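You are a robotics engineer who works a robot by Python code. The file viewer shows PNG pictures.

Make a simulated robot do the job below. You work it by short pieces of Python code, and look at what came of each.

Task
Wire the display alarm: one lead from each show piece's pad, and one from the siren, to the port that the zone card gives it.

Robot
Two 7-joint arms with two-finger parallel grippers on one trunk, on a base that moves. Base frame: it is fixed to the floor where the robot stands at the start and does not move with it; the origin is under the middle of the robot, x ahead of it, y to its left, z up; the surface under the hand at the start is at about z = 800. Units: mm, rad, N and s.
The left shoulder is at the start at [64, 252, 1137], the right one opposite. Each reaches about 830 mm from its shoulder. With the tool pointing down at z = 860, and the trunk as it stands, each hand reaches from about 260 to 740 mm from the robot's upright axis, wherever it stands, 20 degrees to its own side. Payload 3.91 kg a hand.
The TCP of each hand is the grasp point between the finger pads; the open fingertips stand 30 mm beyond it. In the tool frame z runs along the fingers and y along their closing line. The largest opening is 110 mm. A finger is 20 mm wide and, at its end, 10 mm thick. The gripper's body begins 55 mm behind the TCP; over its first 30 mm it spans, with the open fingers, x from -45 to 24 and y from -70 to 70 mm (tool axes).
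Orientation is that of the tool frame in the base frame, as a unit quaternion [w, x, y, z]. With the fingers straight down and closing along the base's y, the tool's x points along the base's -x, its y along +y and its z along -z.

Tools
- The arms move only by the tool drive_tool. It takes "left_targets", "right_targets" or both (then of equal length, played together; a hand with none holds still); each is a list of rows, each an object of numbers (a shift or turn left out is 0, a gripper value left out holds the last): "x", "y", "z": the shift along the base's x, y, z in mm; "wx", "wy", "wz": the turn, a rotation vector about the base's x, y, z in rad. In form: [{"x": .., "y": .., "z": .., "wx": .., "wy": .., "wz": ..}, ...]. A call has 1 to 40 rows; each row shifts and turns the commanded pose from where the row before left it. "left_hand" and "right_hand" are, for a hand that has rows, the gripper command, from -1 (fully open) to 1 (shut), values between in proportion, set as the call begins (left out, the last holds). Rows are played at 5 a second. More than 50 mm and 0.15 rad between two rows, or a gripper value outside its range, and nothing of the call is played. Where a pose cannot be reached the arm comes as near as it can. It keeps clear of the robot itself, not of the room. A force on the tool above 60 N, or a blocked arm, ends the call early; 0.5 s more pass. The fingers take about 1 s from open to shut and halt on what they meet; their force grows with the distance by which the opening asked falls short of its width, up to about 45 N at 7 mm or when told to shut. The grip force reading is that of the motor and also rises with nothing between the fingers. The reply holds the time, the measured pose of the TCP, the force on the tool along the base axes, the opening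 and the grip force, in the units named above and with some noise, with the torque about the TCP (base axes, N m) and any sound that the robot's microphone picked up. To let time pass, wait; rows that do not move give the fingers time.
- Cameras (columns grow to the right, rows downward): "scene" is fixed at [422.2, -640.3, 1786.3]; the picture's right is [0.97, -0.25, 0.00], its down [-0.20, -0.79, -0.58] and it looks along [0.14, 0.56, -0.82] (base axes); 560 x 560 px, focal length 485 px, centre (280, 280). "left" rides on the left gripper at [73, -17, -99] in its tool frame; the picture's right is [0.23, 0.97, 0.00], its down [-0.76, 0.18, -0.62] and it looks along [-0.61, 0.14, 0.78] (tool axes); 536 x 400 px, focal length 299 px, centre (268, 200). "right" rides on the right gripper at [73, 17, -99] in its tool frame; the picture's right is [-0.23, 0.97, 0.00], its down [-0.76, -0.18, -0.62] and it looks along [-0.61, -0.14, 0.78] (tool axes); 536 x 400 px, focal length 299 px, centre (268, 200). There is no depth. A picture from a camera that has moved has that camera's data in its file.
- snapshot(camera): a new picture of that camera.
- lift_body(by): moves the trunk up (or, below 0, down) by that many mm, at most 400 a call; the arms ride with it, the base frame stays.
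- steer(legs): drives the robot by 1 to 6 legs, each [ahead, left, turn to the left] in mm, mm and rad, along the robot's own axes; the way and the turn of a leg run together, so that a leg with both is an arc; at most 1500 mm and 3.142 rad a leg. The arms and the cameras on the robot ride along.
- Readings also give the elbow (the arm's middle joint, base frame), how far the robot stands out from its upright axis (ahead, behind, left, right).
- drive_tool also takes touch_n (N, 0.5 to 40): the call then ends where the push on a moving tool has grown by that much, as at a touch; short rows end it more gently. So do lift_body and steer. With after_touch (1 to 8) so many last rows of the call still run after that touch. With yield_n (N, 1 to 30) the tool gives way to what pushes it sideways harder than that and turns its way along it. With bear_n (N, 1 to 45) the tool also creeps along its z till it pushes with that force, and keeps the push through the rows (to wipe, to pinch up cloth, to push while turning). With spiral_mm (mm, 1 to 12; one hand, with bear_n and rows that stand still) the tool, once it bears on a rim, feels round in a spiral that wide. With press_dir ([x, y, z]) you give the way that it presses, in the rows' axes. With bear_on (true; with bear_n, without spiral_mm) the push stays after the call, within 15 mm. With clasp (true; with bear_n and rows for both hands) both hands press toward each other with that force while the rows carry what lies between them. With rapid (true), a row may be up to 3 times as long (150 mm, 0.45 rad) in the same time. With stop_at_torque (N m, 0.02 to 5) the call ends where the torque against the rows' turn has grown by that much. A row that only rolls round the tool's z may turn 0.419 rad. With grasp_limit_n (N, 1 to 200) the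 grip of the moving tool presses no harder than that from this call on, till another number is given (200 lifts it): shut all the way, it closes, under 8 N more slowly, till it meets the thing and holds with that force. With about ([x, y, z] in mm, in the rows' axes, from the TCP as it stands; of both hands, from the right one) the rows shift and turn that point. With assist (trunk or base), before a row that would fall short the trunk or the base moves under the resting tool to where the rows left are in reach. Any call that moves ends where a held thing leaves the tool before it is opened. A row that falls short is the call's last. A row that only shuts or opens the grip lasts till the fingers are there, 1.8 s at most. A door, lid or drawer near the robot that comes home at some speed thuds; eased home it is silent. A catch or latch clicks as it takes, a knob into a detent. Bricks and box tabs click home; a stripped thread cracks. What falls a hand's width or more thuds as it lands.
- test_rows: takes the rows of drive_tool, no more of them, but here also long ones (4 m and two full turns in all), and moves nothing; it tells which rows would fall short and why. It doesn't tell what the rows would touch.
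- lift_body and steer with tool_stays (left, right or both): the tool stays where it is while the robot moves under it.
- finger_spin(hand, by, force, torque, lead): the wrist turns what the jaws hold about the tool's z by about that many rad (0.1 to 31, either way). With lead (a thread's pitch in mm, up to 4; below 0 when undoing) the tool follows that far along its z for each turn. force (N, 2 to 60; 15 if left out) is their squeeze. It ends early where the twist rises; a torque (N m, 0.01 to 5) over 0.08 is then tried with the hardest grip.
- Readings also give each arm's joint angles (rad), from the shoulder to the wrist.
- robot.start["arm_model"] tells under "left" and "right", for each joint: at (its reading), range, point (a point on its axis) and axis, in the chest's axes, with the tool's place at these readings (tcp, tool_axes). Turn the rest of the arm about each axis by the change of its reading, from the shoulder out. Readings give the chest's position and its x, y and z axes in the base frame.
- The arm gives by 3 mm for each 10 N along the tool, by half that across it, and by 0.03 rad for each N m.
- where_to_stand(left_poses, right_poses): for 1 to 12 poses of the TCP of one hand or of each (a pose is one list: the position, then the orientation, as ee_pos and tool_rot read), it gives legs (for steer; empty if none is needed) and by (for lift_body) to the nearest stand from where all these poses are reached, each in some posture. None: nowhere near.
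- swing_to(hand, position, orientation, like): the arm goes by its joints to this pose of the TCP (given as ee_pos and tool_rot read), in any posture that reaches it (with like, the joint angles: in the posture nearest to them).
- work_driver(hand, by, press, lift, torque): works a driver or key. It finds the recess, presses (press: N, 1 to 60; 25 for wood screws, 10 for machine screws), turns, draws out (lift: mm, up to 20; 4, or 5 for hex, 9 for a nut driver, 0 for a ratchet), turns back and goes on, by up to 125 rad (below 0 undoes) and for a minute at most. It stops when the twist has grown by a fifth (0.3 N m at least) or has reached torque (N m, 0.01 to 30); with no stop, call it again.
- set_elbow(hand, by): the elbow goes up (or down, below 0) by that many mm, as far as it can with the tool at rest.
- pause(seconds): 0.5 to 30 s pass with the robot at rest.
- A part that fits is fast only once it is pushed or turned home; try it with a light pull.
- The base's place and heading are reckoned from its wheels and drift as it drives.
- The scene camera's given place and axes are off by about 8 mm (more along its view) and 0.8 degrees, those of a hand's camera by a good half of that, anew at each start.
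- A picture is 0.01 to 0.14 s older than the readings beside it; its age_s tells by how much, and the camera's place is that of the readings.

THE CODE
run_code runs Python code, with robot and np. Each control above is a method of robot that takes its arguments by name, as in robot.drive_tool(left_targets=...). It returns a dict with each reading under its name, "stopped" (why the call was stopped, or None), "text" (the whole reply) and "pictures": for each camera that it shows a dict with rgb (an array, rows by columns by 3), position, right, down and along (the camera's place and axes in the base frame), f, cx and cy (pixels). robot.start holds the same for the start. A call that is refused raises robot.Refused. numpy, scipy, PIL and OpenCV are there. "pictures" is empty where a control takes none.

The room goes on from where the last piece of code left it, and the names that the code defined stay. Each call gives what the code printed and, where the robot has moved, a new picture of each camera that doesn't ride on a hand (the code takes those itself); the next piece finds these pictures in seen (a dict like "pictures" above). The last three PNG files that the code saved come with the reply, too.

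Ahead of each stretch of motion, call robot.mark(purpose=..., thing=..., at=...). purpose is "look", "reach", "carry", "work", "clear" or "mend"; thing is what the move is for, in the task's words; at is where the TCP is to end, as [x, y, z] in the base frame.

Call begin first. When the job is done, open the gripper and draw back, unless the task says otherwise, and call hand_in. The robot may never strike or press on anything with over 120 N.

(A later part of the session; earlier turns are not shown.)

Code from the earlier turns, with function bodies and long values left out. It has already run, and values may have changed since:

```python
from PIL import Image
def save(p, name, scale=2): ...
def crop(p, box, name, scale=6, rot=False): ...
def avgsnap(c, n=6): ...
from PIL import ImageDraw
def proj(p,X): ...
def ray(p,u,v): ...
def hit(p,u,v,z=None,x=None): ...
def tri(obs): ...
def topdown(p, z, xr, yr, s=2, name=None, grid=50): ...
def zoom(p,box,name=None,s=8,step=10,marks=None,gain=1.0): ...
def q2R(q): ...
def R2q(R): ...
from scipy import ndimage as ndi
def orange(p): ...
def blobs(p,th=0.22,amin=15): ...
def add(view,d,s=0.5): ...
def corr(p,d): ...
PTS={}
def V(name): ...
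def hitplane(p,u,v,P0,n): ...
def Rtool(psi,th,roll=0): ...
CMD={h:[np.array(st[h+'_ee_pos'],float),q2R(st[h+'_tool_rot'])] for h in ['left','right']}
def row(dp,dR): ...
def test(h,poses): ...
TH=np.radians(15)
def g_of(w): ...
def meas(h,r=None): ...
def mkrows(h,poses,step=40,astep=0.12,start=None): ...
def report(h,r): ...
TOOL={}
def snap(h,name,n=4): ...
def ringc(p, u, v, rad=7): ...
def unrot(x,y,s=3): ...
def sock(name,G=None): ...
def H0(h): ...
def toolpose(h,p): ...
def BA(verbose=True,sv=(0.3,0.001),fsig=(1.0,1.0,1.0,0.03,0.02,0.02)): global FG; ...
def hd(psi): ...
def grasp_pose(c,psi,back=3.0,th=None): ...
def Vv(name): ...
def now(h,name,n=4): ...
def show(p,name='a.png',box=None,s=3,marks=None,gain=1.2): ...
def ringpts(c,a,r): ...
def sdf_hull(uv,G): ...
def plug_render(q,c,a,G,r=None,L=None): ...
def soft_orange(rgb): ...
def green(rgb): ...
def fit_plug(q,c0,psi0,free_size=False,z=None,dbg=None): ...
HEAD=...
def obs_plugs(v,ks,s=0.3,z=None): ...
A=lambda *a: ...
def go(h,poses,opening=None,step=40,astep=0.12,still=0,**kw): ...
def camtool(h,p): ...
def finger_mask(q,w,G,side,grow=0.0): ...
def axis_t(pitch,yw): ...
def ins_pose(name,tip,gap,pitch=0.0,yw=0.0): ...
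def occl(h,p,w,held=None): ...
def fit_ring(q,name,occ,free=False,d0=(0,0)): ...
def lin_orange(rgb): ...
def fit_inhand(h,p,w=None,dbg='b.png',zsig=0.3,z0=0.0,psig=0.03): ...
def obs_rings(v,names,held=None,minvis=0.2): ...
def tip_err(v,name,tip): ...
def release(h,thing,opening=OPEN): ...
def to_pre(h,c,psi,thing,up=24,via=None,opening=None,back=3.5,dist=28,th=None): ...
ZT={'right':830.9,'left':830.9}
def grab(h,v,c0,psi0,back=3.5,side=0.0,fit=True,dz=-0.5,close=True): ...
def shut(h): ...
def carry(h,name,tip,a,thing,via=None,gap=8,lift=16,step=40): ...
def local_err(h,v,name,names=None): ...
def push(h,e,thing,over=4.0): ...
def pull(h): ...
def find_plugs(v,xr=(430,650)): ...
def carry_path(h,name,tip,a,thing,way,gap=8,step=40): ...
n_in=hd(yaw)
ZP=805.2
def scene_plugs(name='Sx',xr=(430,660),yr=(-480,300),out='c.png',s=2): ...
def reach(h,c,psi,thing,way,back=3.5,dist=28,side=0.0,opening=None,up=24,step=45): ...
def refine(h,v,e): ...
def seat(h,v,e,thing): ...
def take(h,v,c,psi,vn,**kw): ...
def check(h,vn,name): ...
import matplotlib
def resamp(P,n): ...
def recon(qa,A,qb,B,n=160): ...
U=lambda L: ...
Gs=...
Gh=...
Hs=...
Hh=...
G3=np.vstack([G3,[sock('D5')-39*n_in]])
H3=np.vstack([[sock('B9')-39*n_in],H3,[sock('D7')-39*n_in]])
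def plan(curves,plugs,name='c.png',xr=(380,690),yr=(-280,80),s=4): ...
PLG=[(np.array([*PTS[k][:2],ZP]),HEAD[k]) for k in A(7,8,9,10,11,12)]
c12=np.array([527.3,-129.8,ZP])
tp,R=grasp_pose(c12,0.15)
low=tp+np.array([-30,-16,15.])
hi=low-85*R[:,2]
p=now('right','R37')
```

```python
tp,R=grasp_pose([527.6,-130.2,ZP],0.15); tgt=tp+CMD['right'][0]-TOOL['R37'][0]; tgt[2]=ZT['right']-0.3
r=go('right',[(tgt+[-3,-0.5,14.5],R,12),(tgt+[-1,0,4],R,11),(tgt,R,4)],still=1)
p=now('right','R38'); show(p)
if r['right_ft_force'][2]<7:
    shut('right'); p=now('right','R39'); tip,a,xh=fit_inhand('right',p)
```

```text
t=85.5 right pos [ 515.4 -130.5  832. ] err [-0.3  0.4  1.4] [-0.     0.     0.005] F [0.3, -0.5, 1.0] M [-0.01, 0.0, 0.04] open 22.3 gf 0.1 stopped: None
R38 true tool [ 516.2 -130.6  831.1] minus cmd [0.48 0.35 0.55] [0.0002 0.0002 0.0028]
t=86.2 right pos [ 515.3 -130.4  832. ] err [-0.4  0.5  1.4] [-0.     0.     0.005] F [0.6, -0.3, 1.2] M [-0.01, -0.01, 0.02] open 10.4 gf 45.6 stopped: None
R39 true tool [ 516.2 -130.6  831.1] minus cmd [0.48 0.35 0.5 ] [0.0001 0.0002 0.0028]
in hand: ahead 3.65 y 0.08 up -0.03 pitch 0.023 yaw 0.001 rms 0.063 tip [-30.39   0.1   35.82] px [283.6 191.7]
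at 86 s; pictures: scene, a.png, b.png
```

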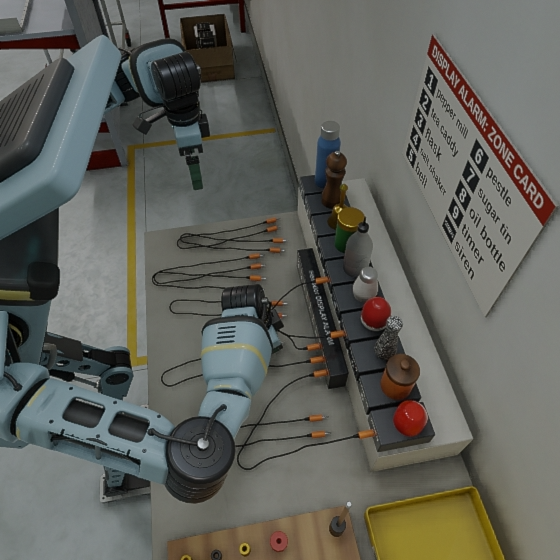

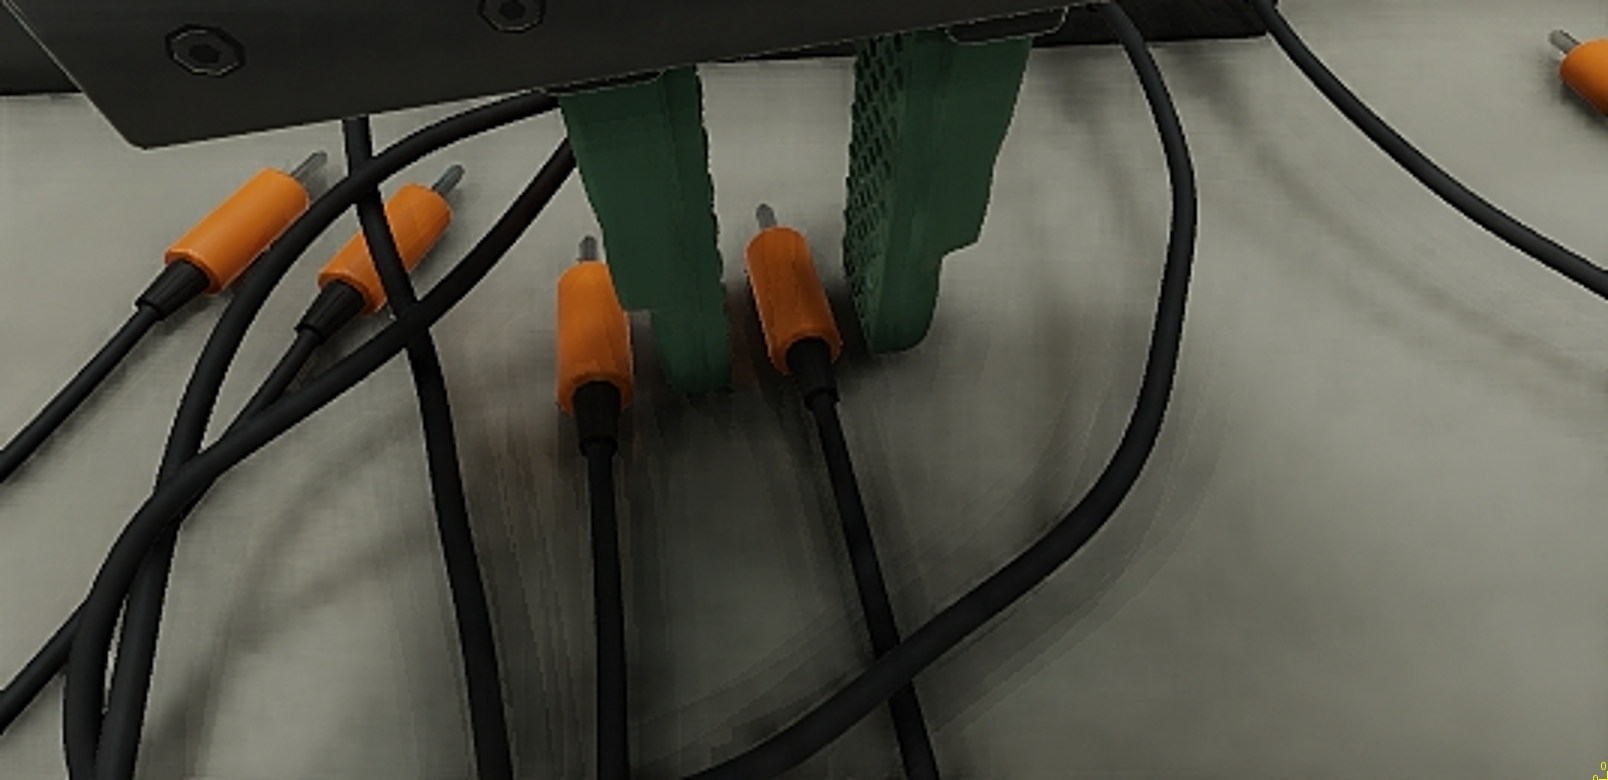

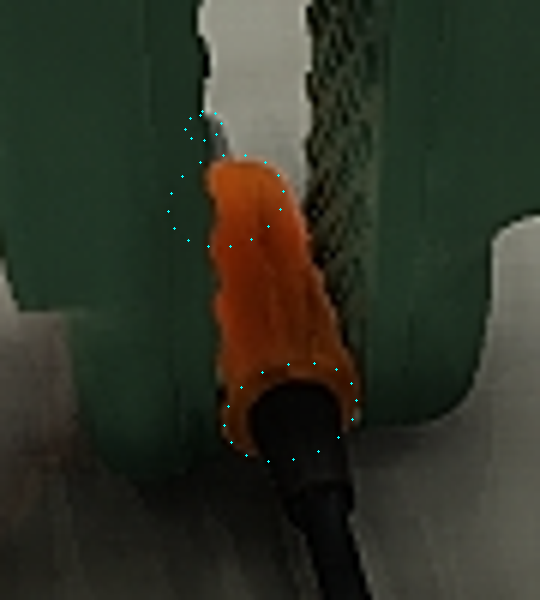

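```python
r=carry_path('right','D8',tip,a,'lead for port 6 to the pestle pad',[(506,-137,846,0.12,20),(496,-165,872,0.0,25),(515,-220,915,-0.15,35),(562,-257,938,-0.1,35)])
e=check('right','R40','D8')
ST=snap('scene','ST',8); zoom(ST,(150,260,380,480),'c.png',s=6,gain=1.4)
```

```text
t=88.7 right pos [ 604.3 -260.3  941.4] err [ 0.4  0.4 -0.9] [ 0.001 -0.001  0.002] F [0.8, -0.1, -0.1] M [0.03, -0.02, 0.02] open 10.4 gf 44.6 stopped: None
R40 true tool [ 604.7 -260.1  941.7] minus cmd [ 0.75  0.53 -0.69] [-0.0017 -0.0027  0.0005]
in hand: ahead 3.55 y 0.18 up -0.03 pitch 0.016 yaw 0.003 rms 0.075 tip [-30.35   0.26  35.62] px [283.9 191.8]
rings {'D6': ([0.38, 0.23], 0.68), 'D8': ([0.69, 0.45], 0.21), 'D9': ([0.84, 0.45], 1.02)}
gap, left, up: [7.21 0.16 1.  ]
at 89 s; pictures: scene, a.png, c.png
```

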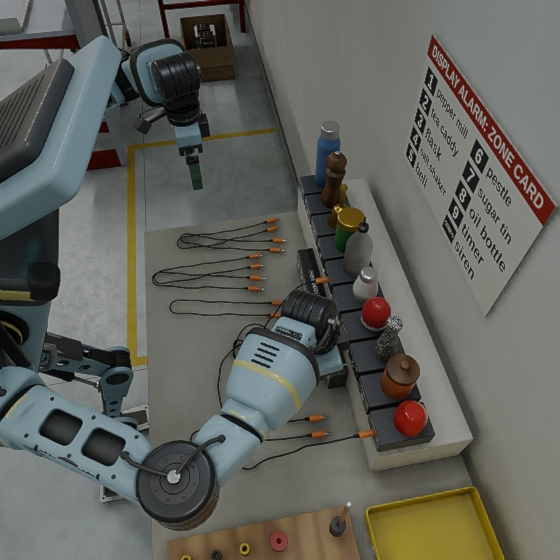

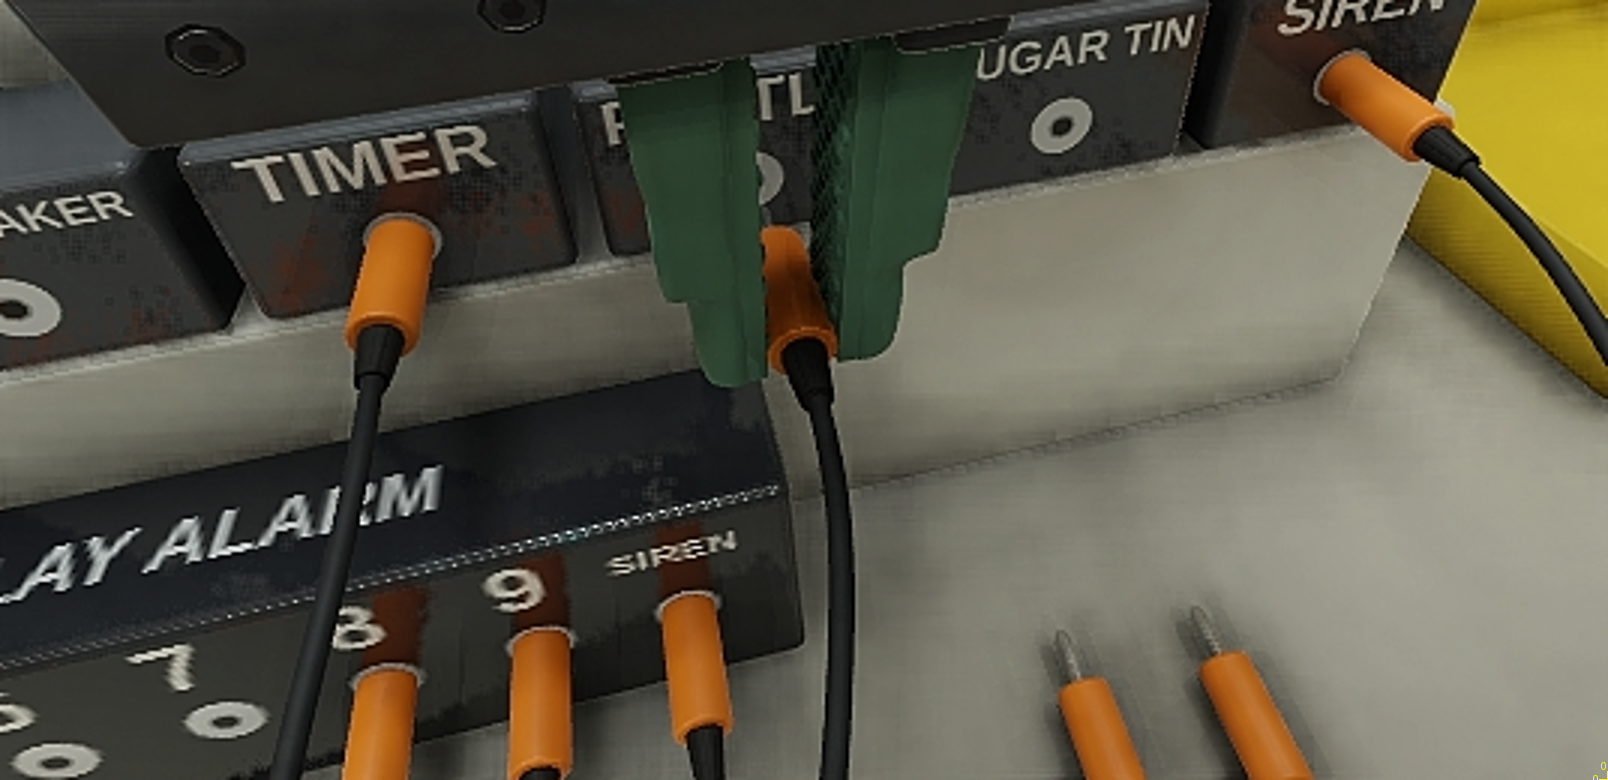

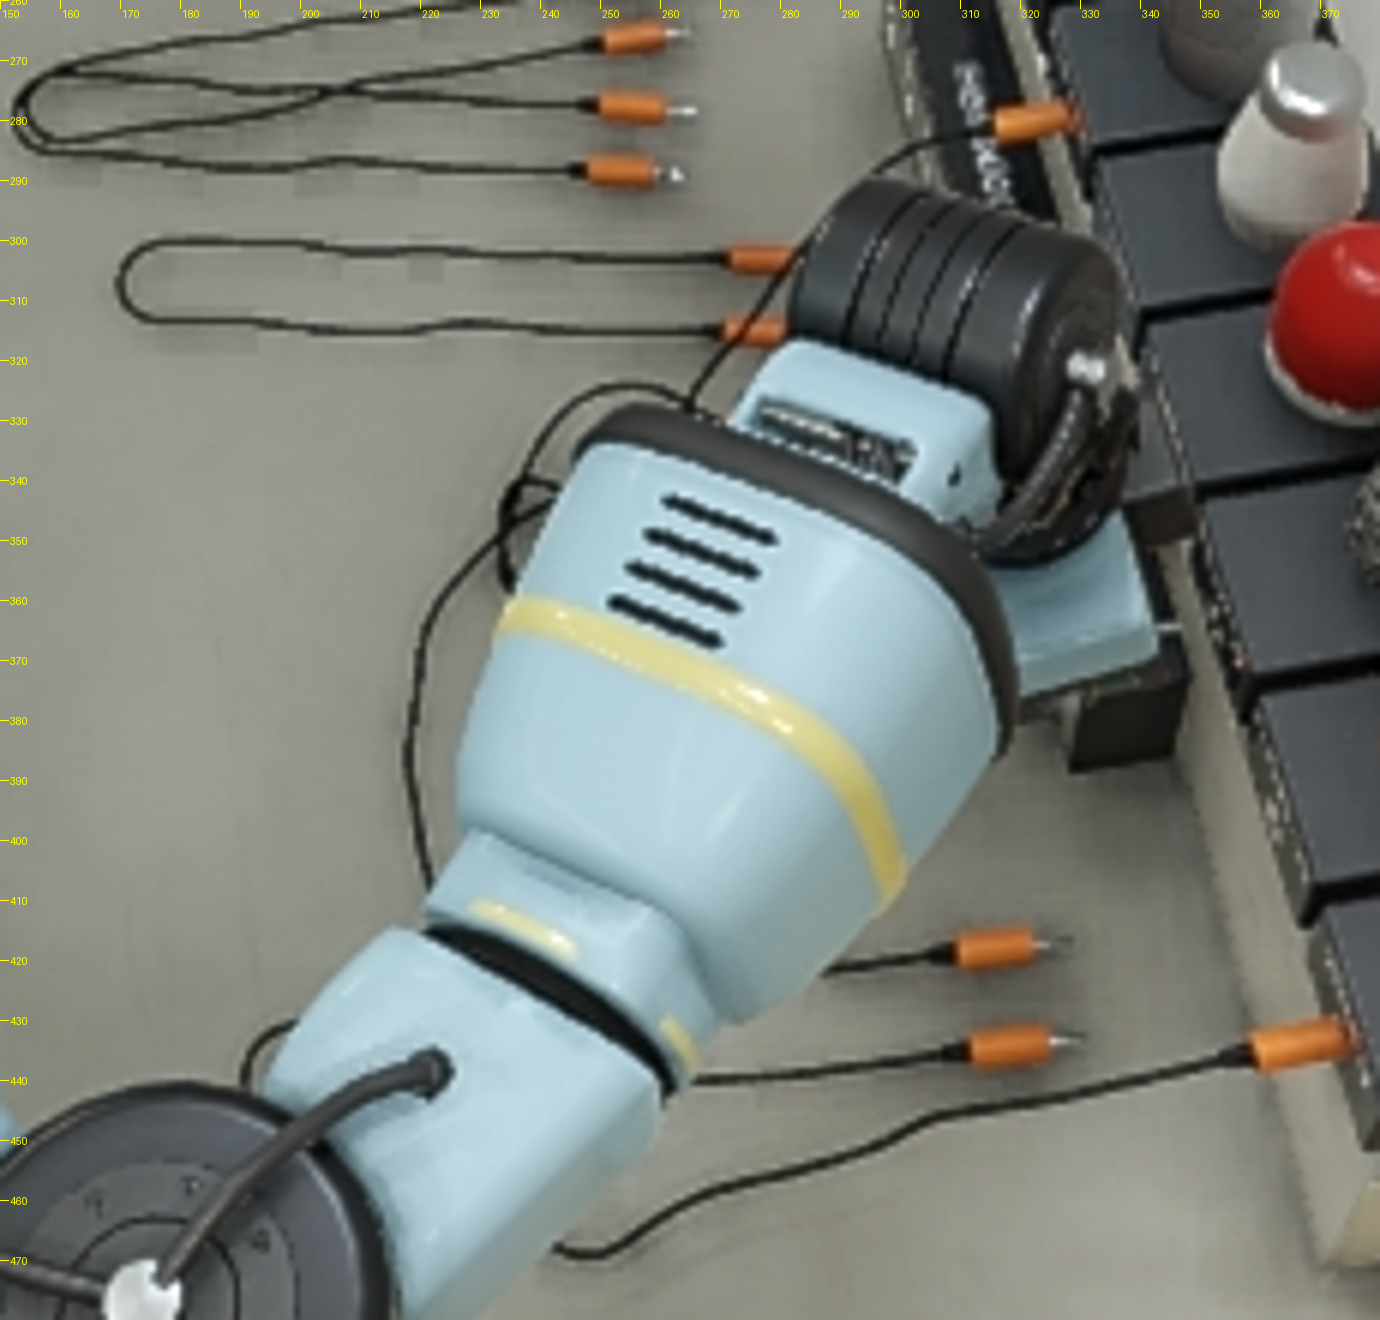

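```python
ok=seat('right','R40',e,'lead for port 6 into the pestle pad')
assert ok
p=now('right','R41'); show(p,name='b.png',s=2)
release('right','lead in the pestle pad',opening=22)
robot.mark(purpose='reach',thing='loose plug of the pestle lead',at=[512,-98,831])
p0,Rc=CMD['right']
r=go('right',[(p0-24*Rc[:,2]-4*n_in,Rc,26),(np.array([520,-215,985.]),Rtool(0.15,0.0),45)])
p=now('right','R42',8); show(p,name='b.png')
r=go('right',[(np.array([472,-125,968.]),Rtool(0.2,0.0),35)])
p=now('right','R43',8); show(p)
ST=snap('scene','ST',8); zoom(ST,(150,260,380,480),'c.png',s=6,gain=1.4)
```

```text
use [8.16 0.26 0.1 ]
t=90.9 right pos [ 627.2 -262.   941.4] err [-3.8  0.3 -0.8] [-0.003  0.011 -0.   ] F [-8.6, 0.0, -1.4] M [0.02, 0.24, 0.0] open 10.4 gf 45.3 stopped: None
   >> ['heard: snap']
depth 14.8 True
t=91.5 right pos [ 626.8 -262.   941. ] err [ 0.8 -0.1 -1.2] [-0.001 -0.005 -0.002] F [4.8, -0.1, -3.1] M [0.02, 0.03, 0.02] open 10.4 gf 44.7 stopped: None
gave 0.4 pull 4.8
R41 true tool [ 627.6 -262.5  941.7] minus cmd [ 1.64 -0.52 -0.58] [-0.0008 -0.0051 -0.0014]
t=93.2 right pos [ 626.9 -261.9  941. ] err [ 0.9  0.  -1.2] [-0.001 -0.003  0.   ] F [0.5, 0.7, 0.4] M [-0.02, 0.01, 0.03] open 22.7 gf 0.1 stopped: None
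t=94.5 right pos [ 520.6 -215.4  985.1] err [ 0.6 -0.4  0.1] [-0.004 -0.    -0.004] F [-0.3, -0.8, -0.9] M [0.02, -0.01, 0.0] open 22.7 gf 0.2 stopped: None
R42 true tool [ 521.  -214.6  985.2] minus cmd [0.98 0.4  0.19] [-0.002   0.0003 -0.0026]
t=95.7 right pos [ 470.5 -124.9  967.2] err [-1.5  0.1 -0.8] [-0.006 -0.003 -0.002] F [0.4, 0.2, -0.2] M [0.0, -0.01, -0.01] open 22.7 gf 0.0 stopped: None
R43 true tool [ 472.4 -124.8  966.9] minus cmd [ 0.39  0.2  -1.12] [-0.0018 -0.0037 -0.0008]
at 96 s; pictures: scene, b.png, a.png, c.png
```

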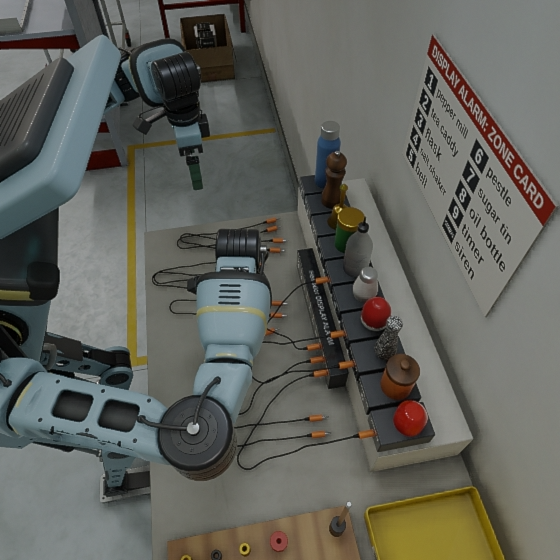

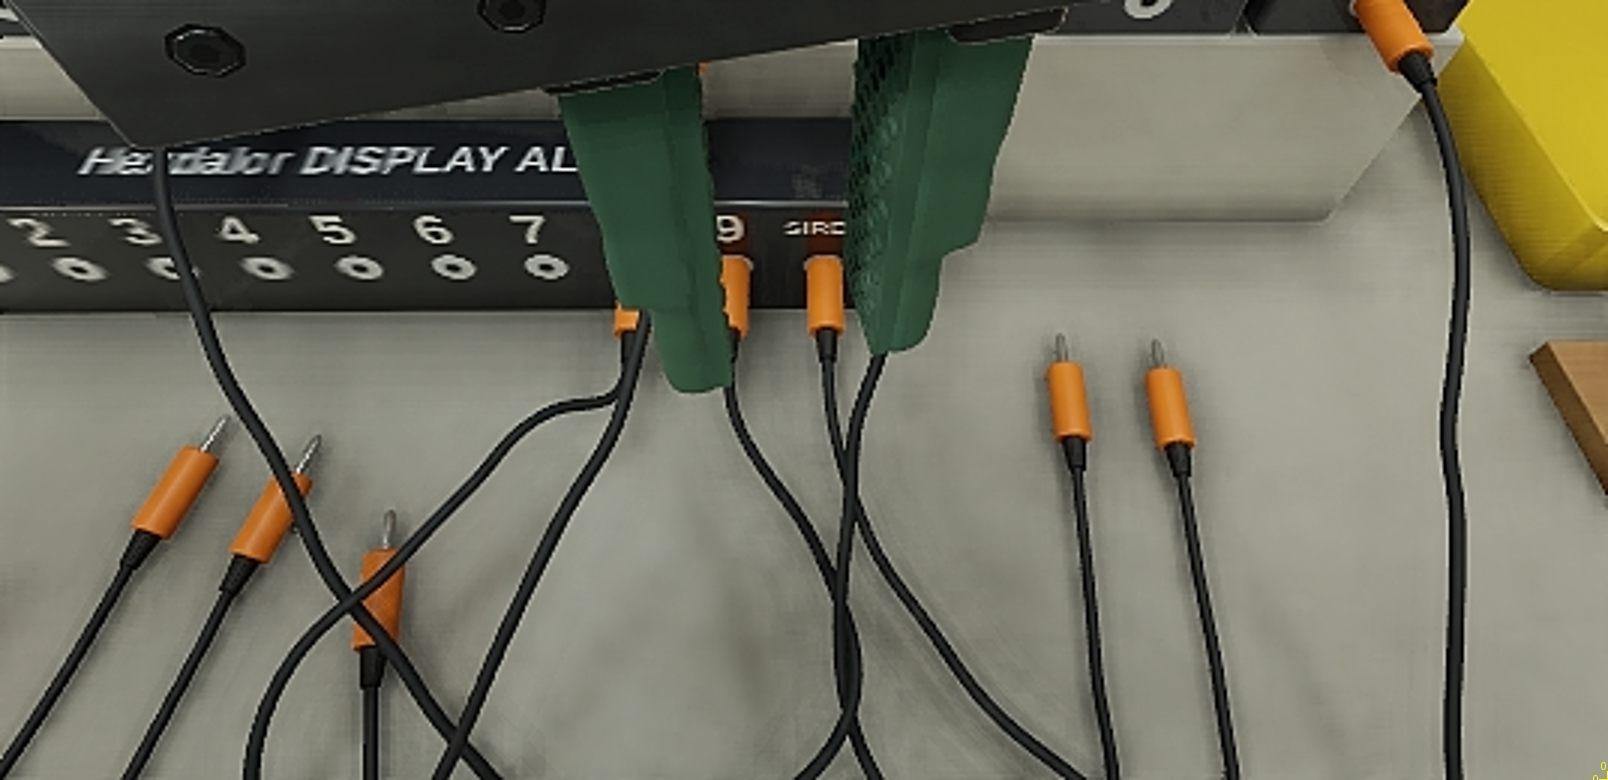

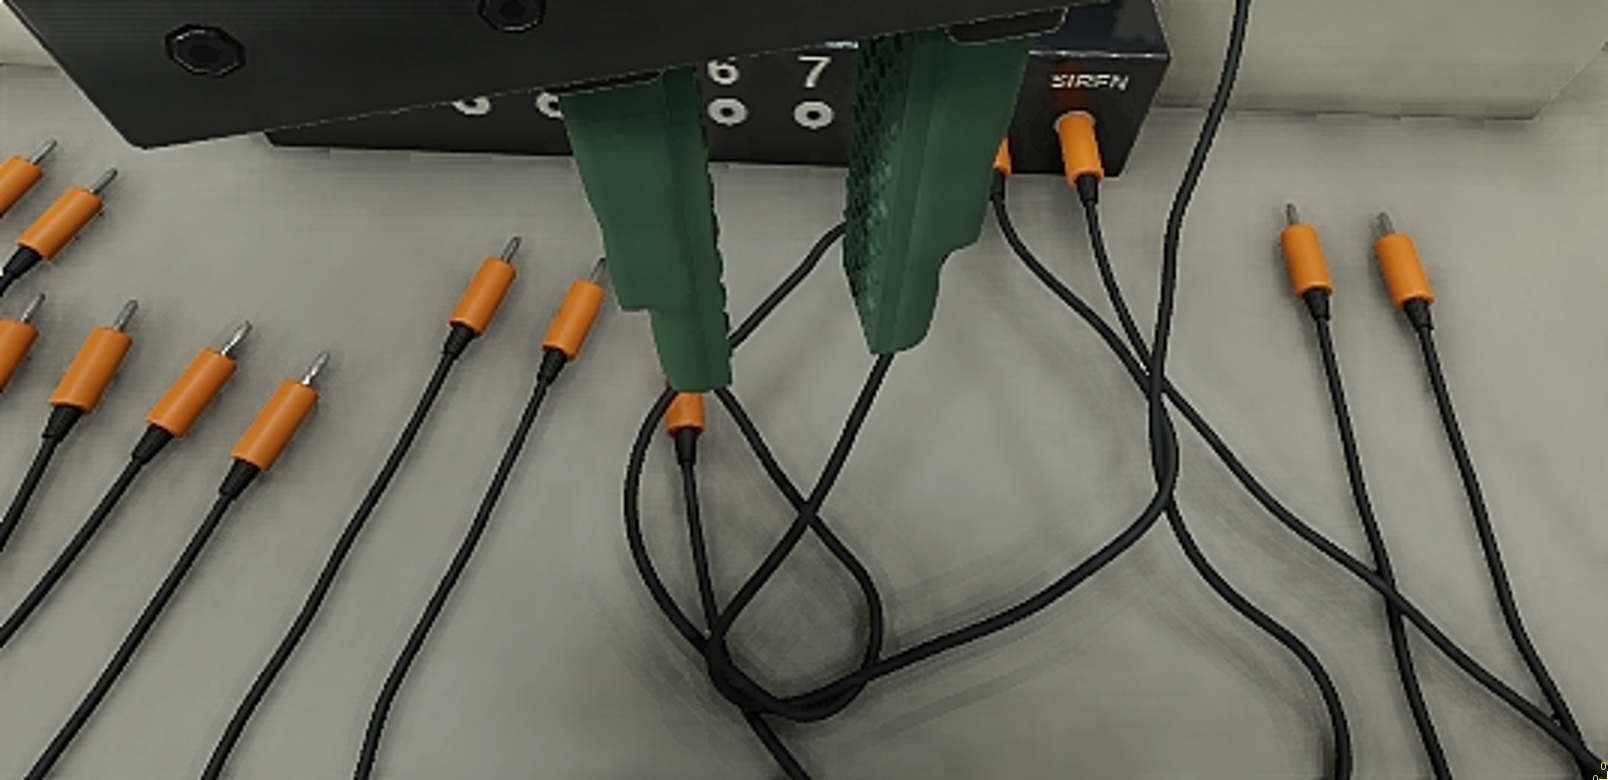

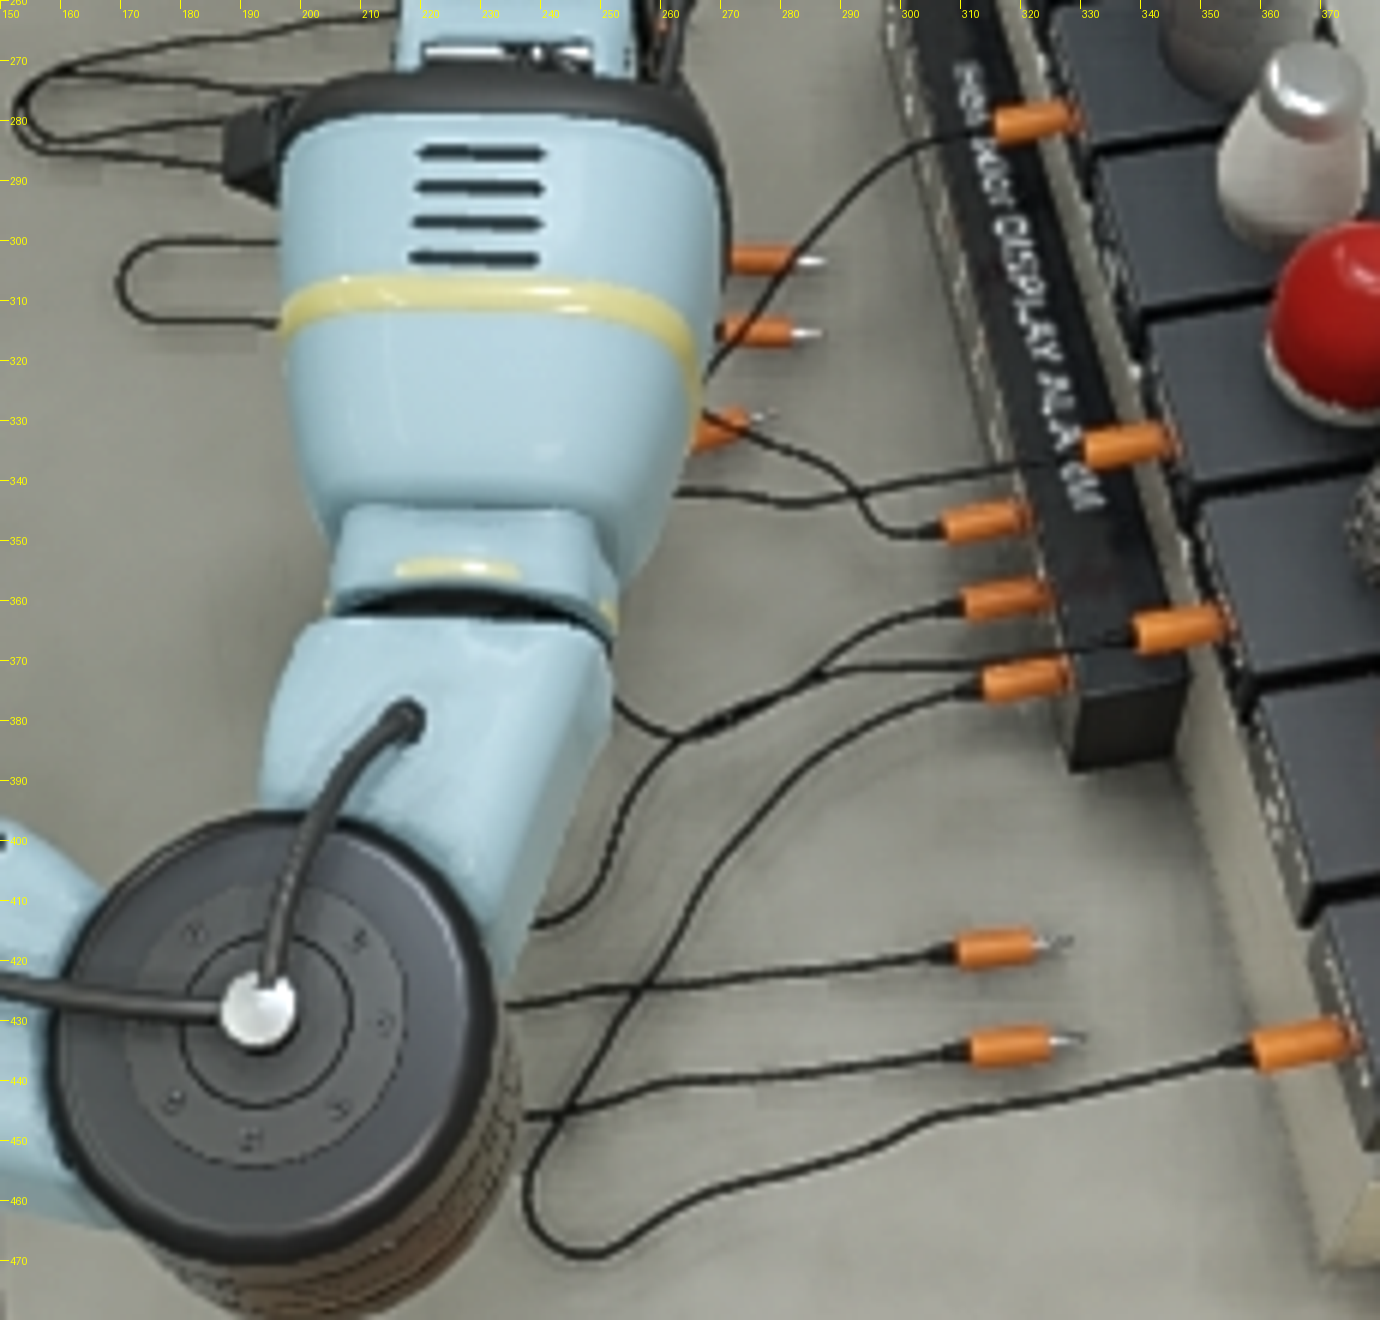

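```python
r1a=U([(612,400),(560,407),(520,432),(470,490),(410,548),(352,600),(290,660),(258,720),(252,778)])
r1b=U([(900,212),(870,215),(845,228),(800,275),(732,345),(672,390),(640,440),(630,510),(650,580),(700,640),(730,690)])
R1=recon(V('R42'),r1a,V('R43'),r1b,80)
r2a=U([(172,240),(205,330),(235,398),(285,480),(320,555),(352,600),(410,680),(460,738),(495,778)])
R2a=recon(V('R42'),r2a[:6],V('ST'),[(311,282),(303,283.5),(295,288),(288,296),(281,304),(274,314),(267,324),(262,332)],60)
R2b=recon(V('R42'),r2a[5:],V('R43'),U([(670,300),(695,350),(722,392),(765,455),(810,515),(868,585),(876,650)]),40)
Ta=recon(V('R42'),U([(645,312),(620,410),(570,500),(520,605),(460,738),(440,778)]),V('R43'),U([(960,120),(920,270),(887,355),(850,435),(810,515),(760,580),(715,640)]),60)
for C in (R1,R2a,R2b,Ta): print(np.round(resamp(C,7)).tolist())
c11=np.array([521.9,-96.3,ZP])
plan([(R1,(200,0,0)),(R2a,(200,0,200)),(R2b,(200,0,200)),(Ta,(0,0,220))],PLG[:5],xr=(420,680),yr=(-220,40),s=5)
find_plugs('R42')
```

```text
[[563.0, -162.0, 845.0], [553.0, -146.0, 855.0], [544.0, -127.0, 839.0], [524.0, -113.0, 843.0], [514.0, -95.0, 834.0], [498.0, -88.0, 843.0], [476.0, -82.0, 836.0]]
[[581.0, -66.0, 909.0], [570.0, -68.0, 896.0], [557.0, -74.0, 886.0], [546.0, -80.0, 875.0], [534.0, -88.0, 866.0], [524.0, -91.0, 853.0], [512.0, -100.0, 844.0]]
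[[510.0, -102.0, 846.0], [504.0, -107.0, 841.0], [497.0, -112.0, 837.0], [491.0, -118.0, 832.0], [485.0, -123.0, 827.0], [479.0, -129.0, 822.0], [473.0, -135.0, 818.0]]
[[573.0, -177.0, 872.0], [557.0, -171.0, 861.0], [538.0, -164.0, 863.0], [520.0, -158.0, 868.0], [502.0, -149.0, 865.0], [486.0, -140.0, 855.0], [471.0, -130.0, 846.0]]
  [558.8 -20.  805.2] -0.29 rms 0.14 414
  [548.8 -52.5 805.2] -0.28 rms 0.29 297
  [521.4 -91.8 805.2] 0.11 rms 0.37 60
  [521.4 -91.8 805.2] 0.11 rms 0.37 160
  [ 621.3 -200.5  805.2] -0.13 rms 0.37 177
  [ 615.6 -233.5  805.2] -0.05 rms 0.35 275
  [ 567.  -312.9  805.2] -0.14 rms 0.1 295
  [ 562.1 -346.5  805.2] -0.15 rms 0.1 311
  [ 559.1 -489.6  805.2] -0.04 rms 0.38 247
  [ 643.9 -514.6  805.2] 0.08 rms 0.46 1619
at 96 s; pictures: c.png
```

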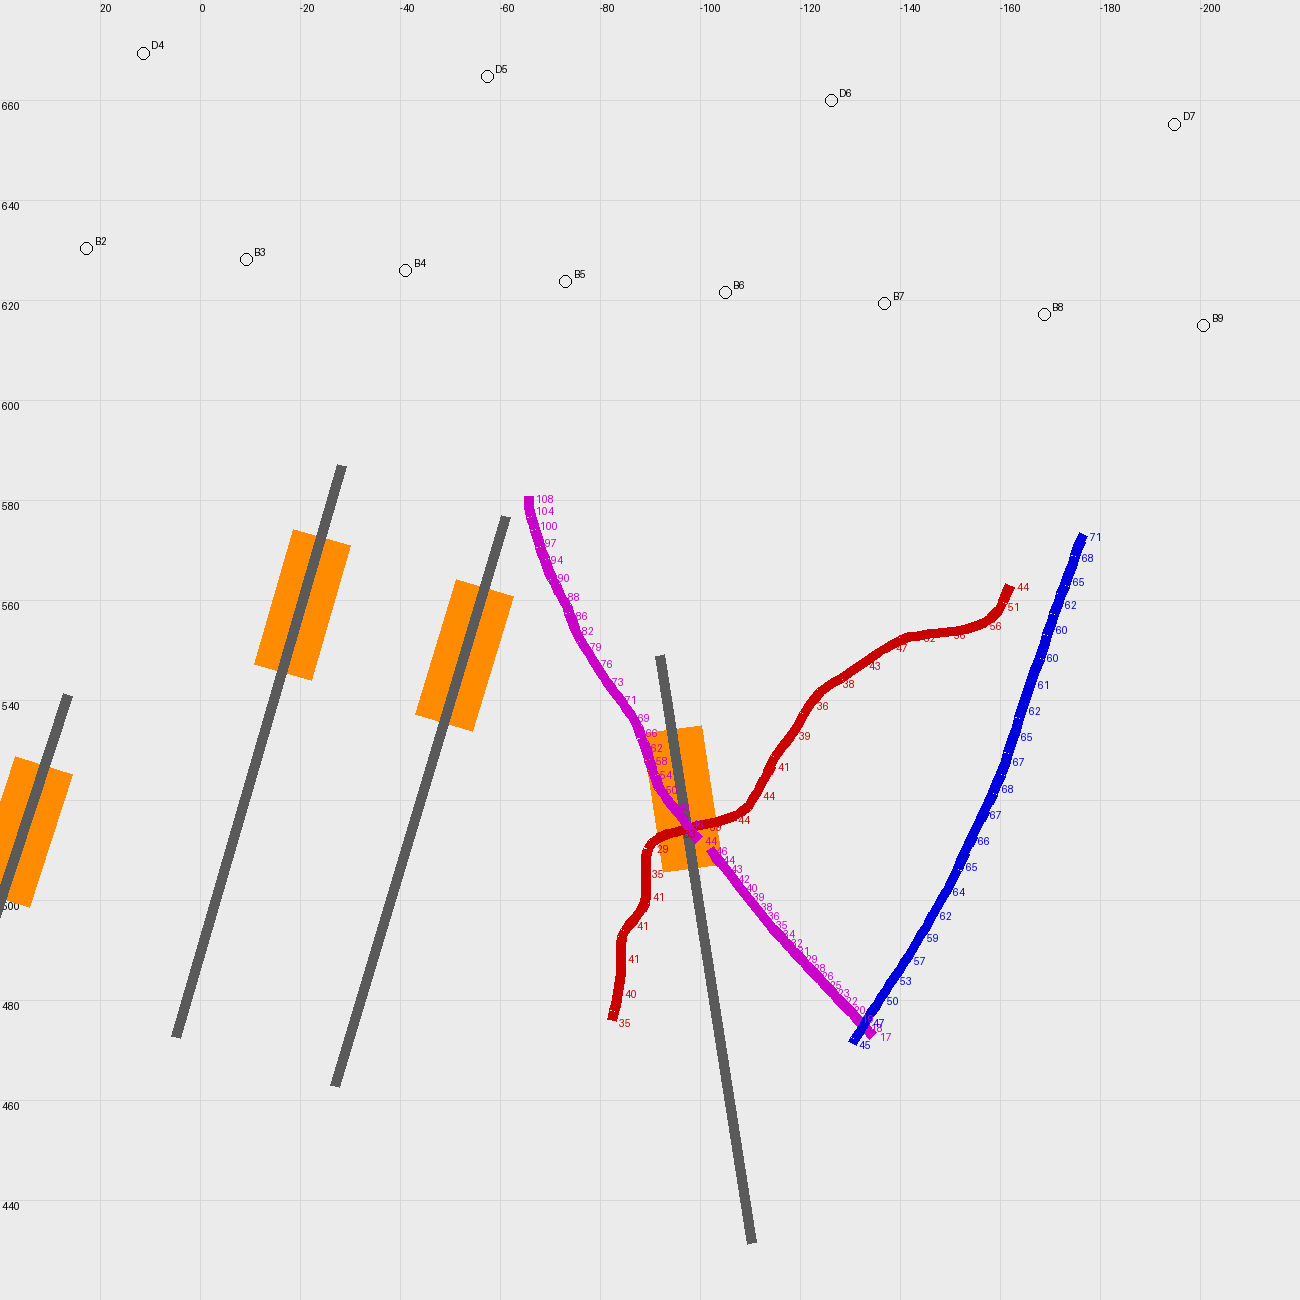

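```python
Rw=Rtool(0.05,TH)
w1=np.array([571,-108,847.]); w0=w1-95*Rw[:,2]
r=go('right',[(np.array([520,-114,962.]),Rtool(0.12,0.15),35),(w0,Rw,35),(w1,Rw,24),(np.array([538,-101,847.]),Rtool(0.12,TH),12)],still=1)
p=now('right','R44'); find_plugs('R44'); show(p)
topdown(V('R44'),ZP,(470,600),(-160,-20),s=7,name='b.png',grid=10)
```

```text
t=98.4 right pos [ 538.3 -101.6  849.1] err [ 0.3 -0.6  2.1] [-0.002 -0.002  0.003] F [0.8, 0.5, 0.2] M [0.02, 0.01, 0.02] open 22.7 gf 0.0 stopped: None
R44 true tool [ 537.1 -101.9  846.5] minus cmd [-0.87 -0.93 -0.53] [-0.0013 -0.0031  0.0025]
  [557.2 -21.7 805.2] -0.28 rms 0.12 931
  [547.3 -54.1 805.2] -0.28 rms 0.12 912
  [523.5 -91.9 805.2] -2.99 rms 0.61 267
  [519.9 -92.5 805.2] 0.09 rms 0.54 67
  [ 642.  -185.1  805.2] -0.02 rms 0.43 408
  [ 641.7 -224.6  805.2] 0.05 rms 0.44 521
  [ 633.5 -267.5  805.2] -0.38 rms 0.36 263
at 98 s; pictures: scene, a.png, b.png
```

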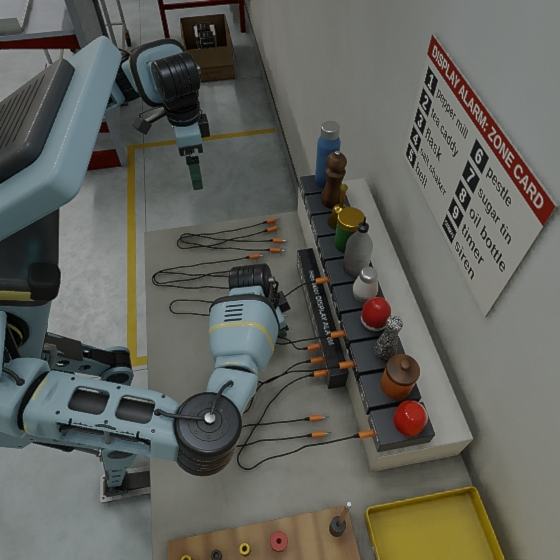

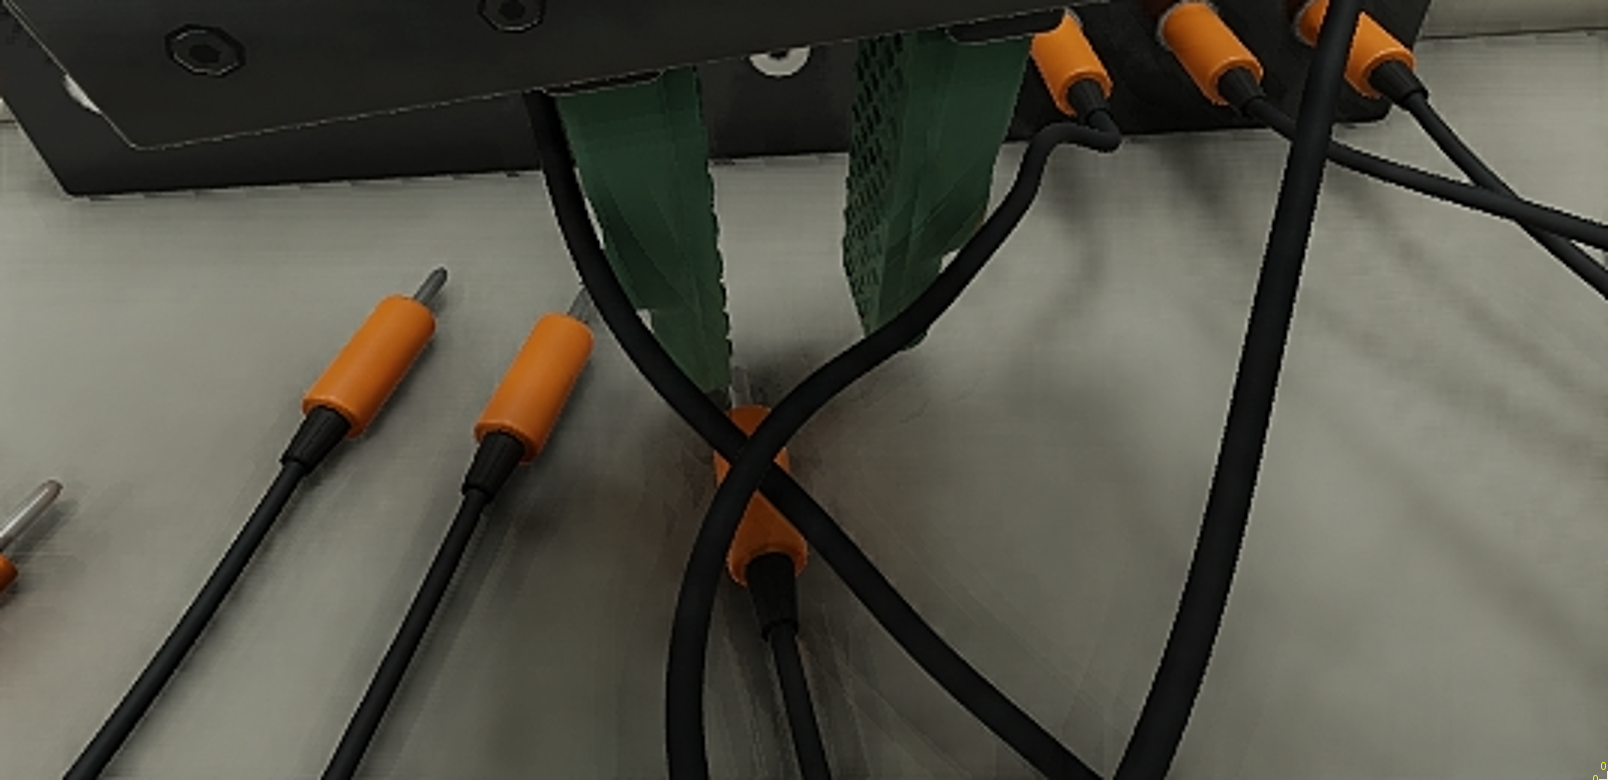

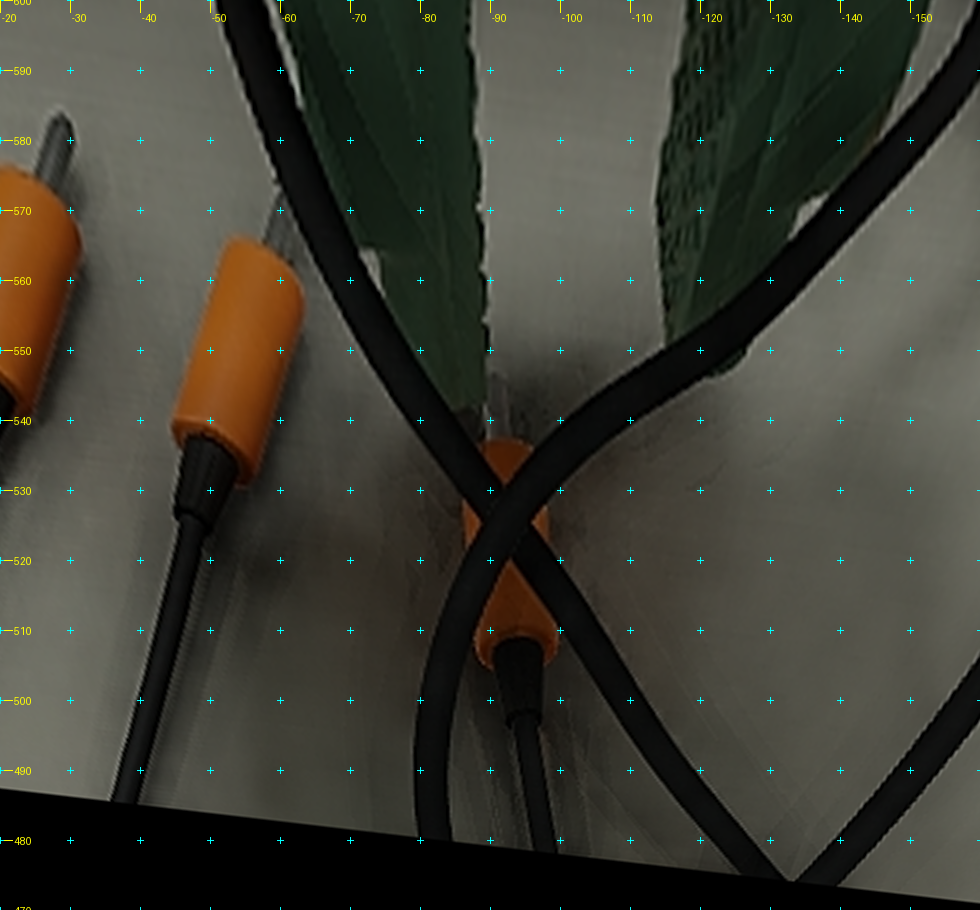

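```python
tp,R=grasp_pose([519.9,-92.6,ZP],0.09); tgt=tp+CMD['right'][0]-TOOL['R44'][0]; tgt[2]=ZT['right']-0.3
r=go('right',[(tgt+[-1,0,14.5],R,10),(tgt+[-0.5,0,4],R,11),(tgt,R,4)],still=1)
p=now('right','R45'); show(p)
```

```text
t=99.8 right pos [510.7 -92.7 837.3] err [-0.1 -0.1  6.7] [ 0.004 -0.005  0.003] F [-2.2, -1.5, 12.1] M [0.22, -0.02, 0.04] open 22.3 gf 0.1 stopped: None
R45 true tool [511.  -92.9 836.7] minus cmd [ 0.13 -0.35  6.15] [ 0.0052 -0.0074  0.0017]
at 100 s; pictures: scene, a.png
```

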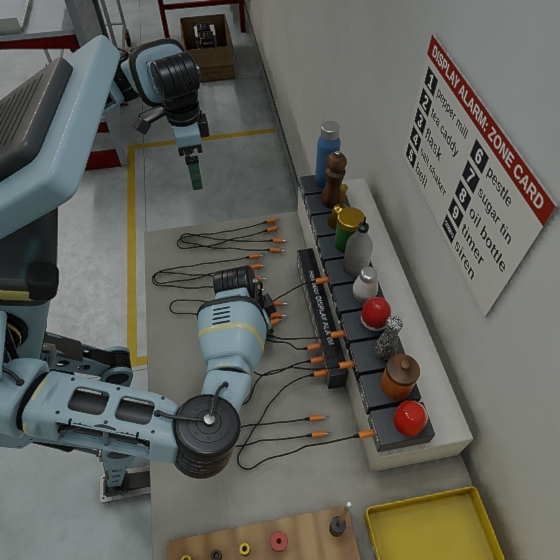

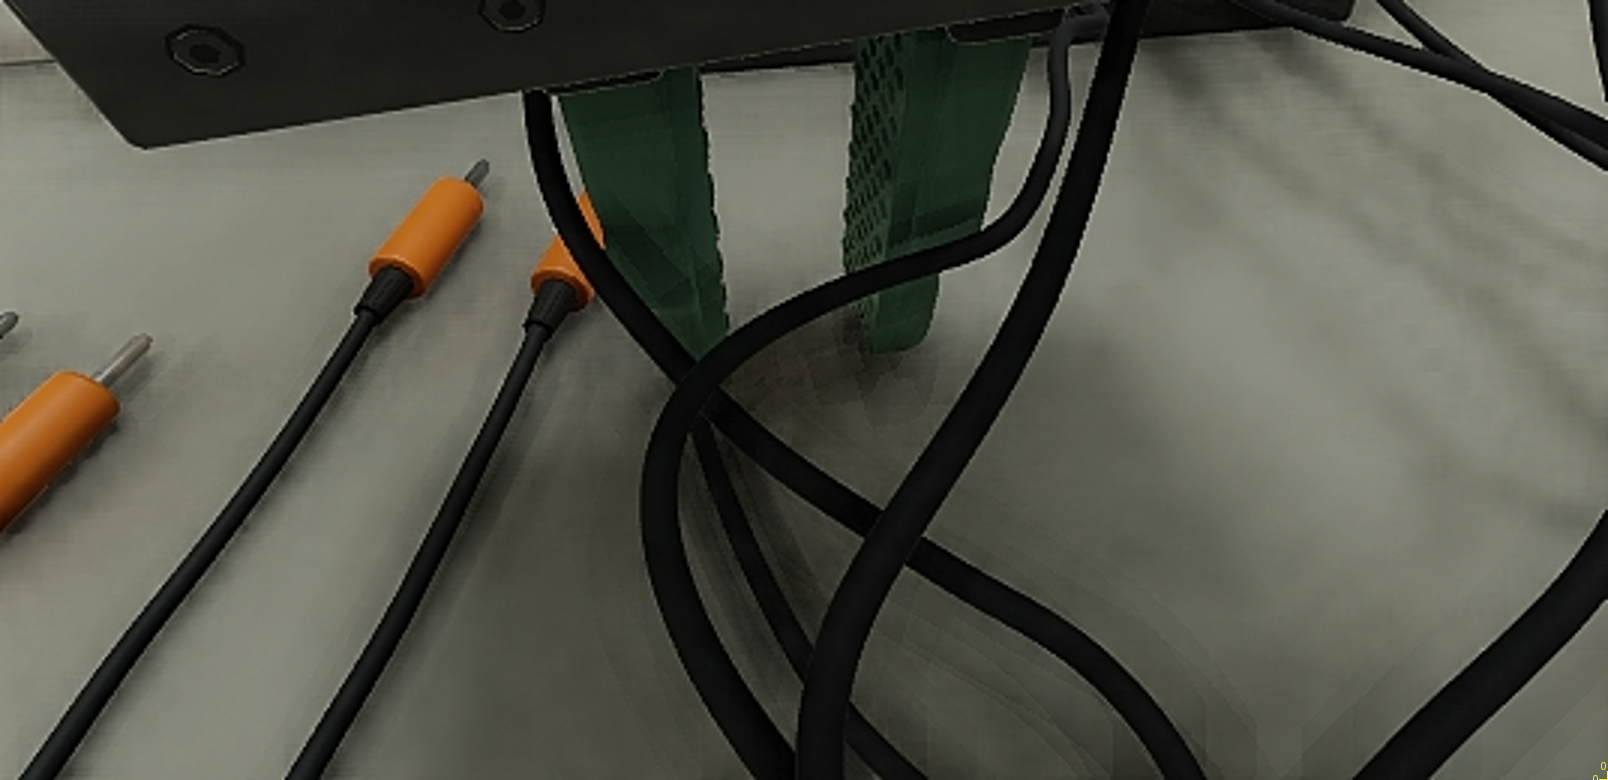

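```python
p0,Rc=CMD['right']
robot.mark(purpose='mend',thing='loose plug of the pestle lead',at=[511,-77,831])
r=go('right',[(p0+[0,0,16],Rc,9),(p0+[-1,15,16],Rc,8)],still=1)
p=now('right','R46'); find_plugs('R46'); show(p)
topdown(V('R46'),ZP,(460,590),(-140,0),s=7,name='b.png',grid=10)
```

```text
t=101.1 right pos [508.9 -76.6 848.1] err [-0.9  1.   1.5] [-0.004 -0.001  0.002] F [1.0, -0.3, -0.7] M [0.02, -0.02, 0.02] open 22.3 gf 0.0 stopped: None
R46 true tool [510.3 -77.2 846.5] minus cmd [ 0.44  0.38 -0.07] [-0.003  -0.0025  0.0003]
  [529.   61.2 805.2] 0.64 rms 0.42 654
  [513.9  34.7 805.2] -0.3 rms 0.15 1346
  [559.  -20.6 805.2] -0.29 rms 0.14 594
  [538.  -69.1 805.2] 0.13 rms 0.11 493
  [ 645.5 -269.9  805.2] -1.36 rms 0.34 277
at 101 s; pictures: scene, a.png, b.png
```

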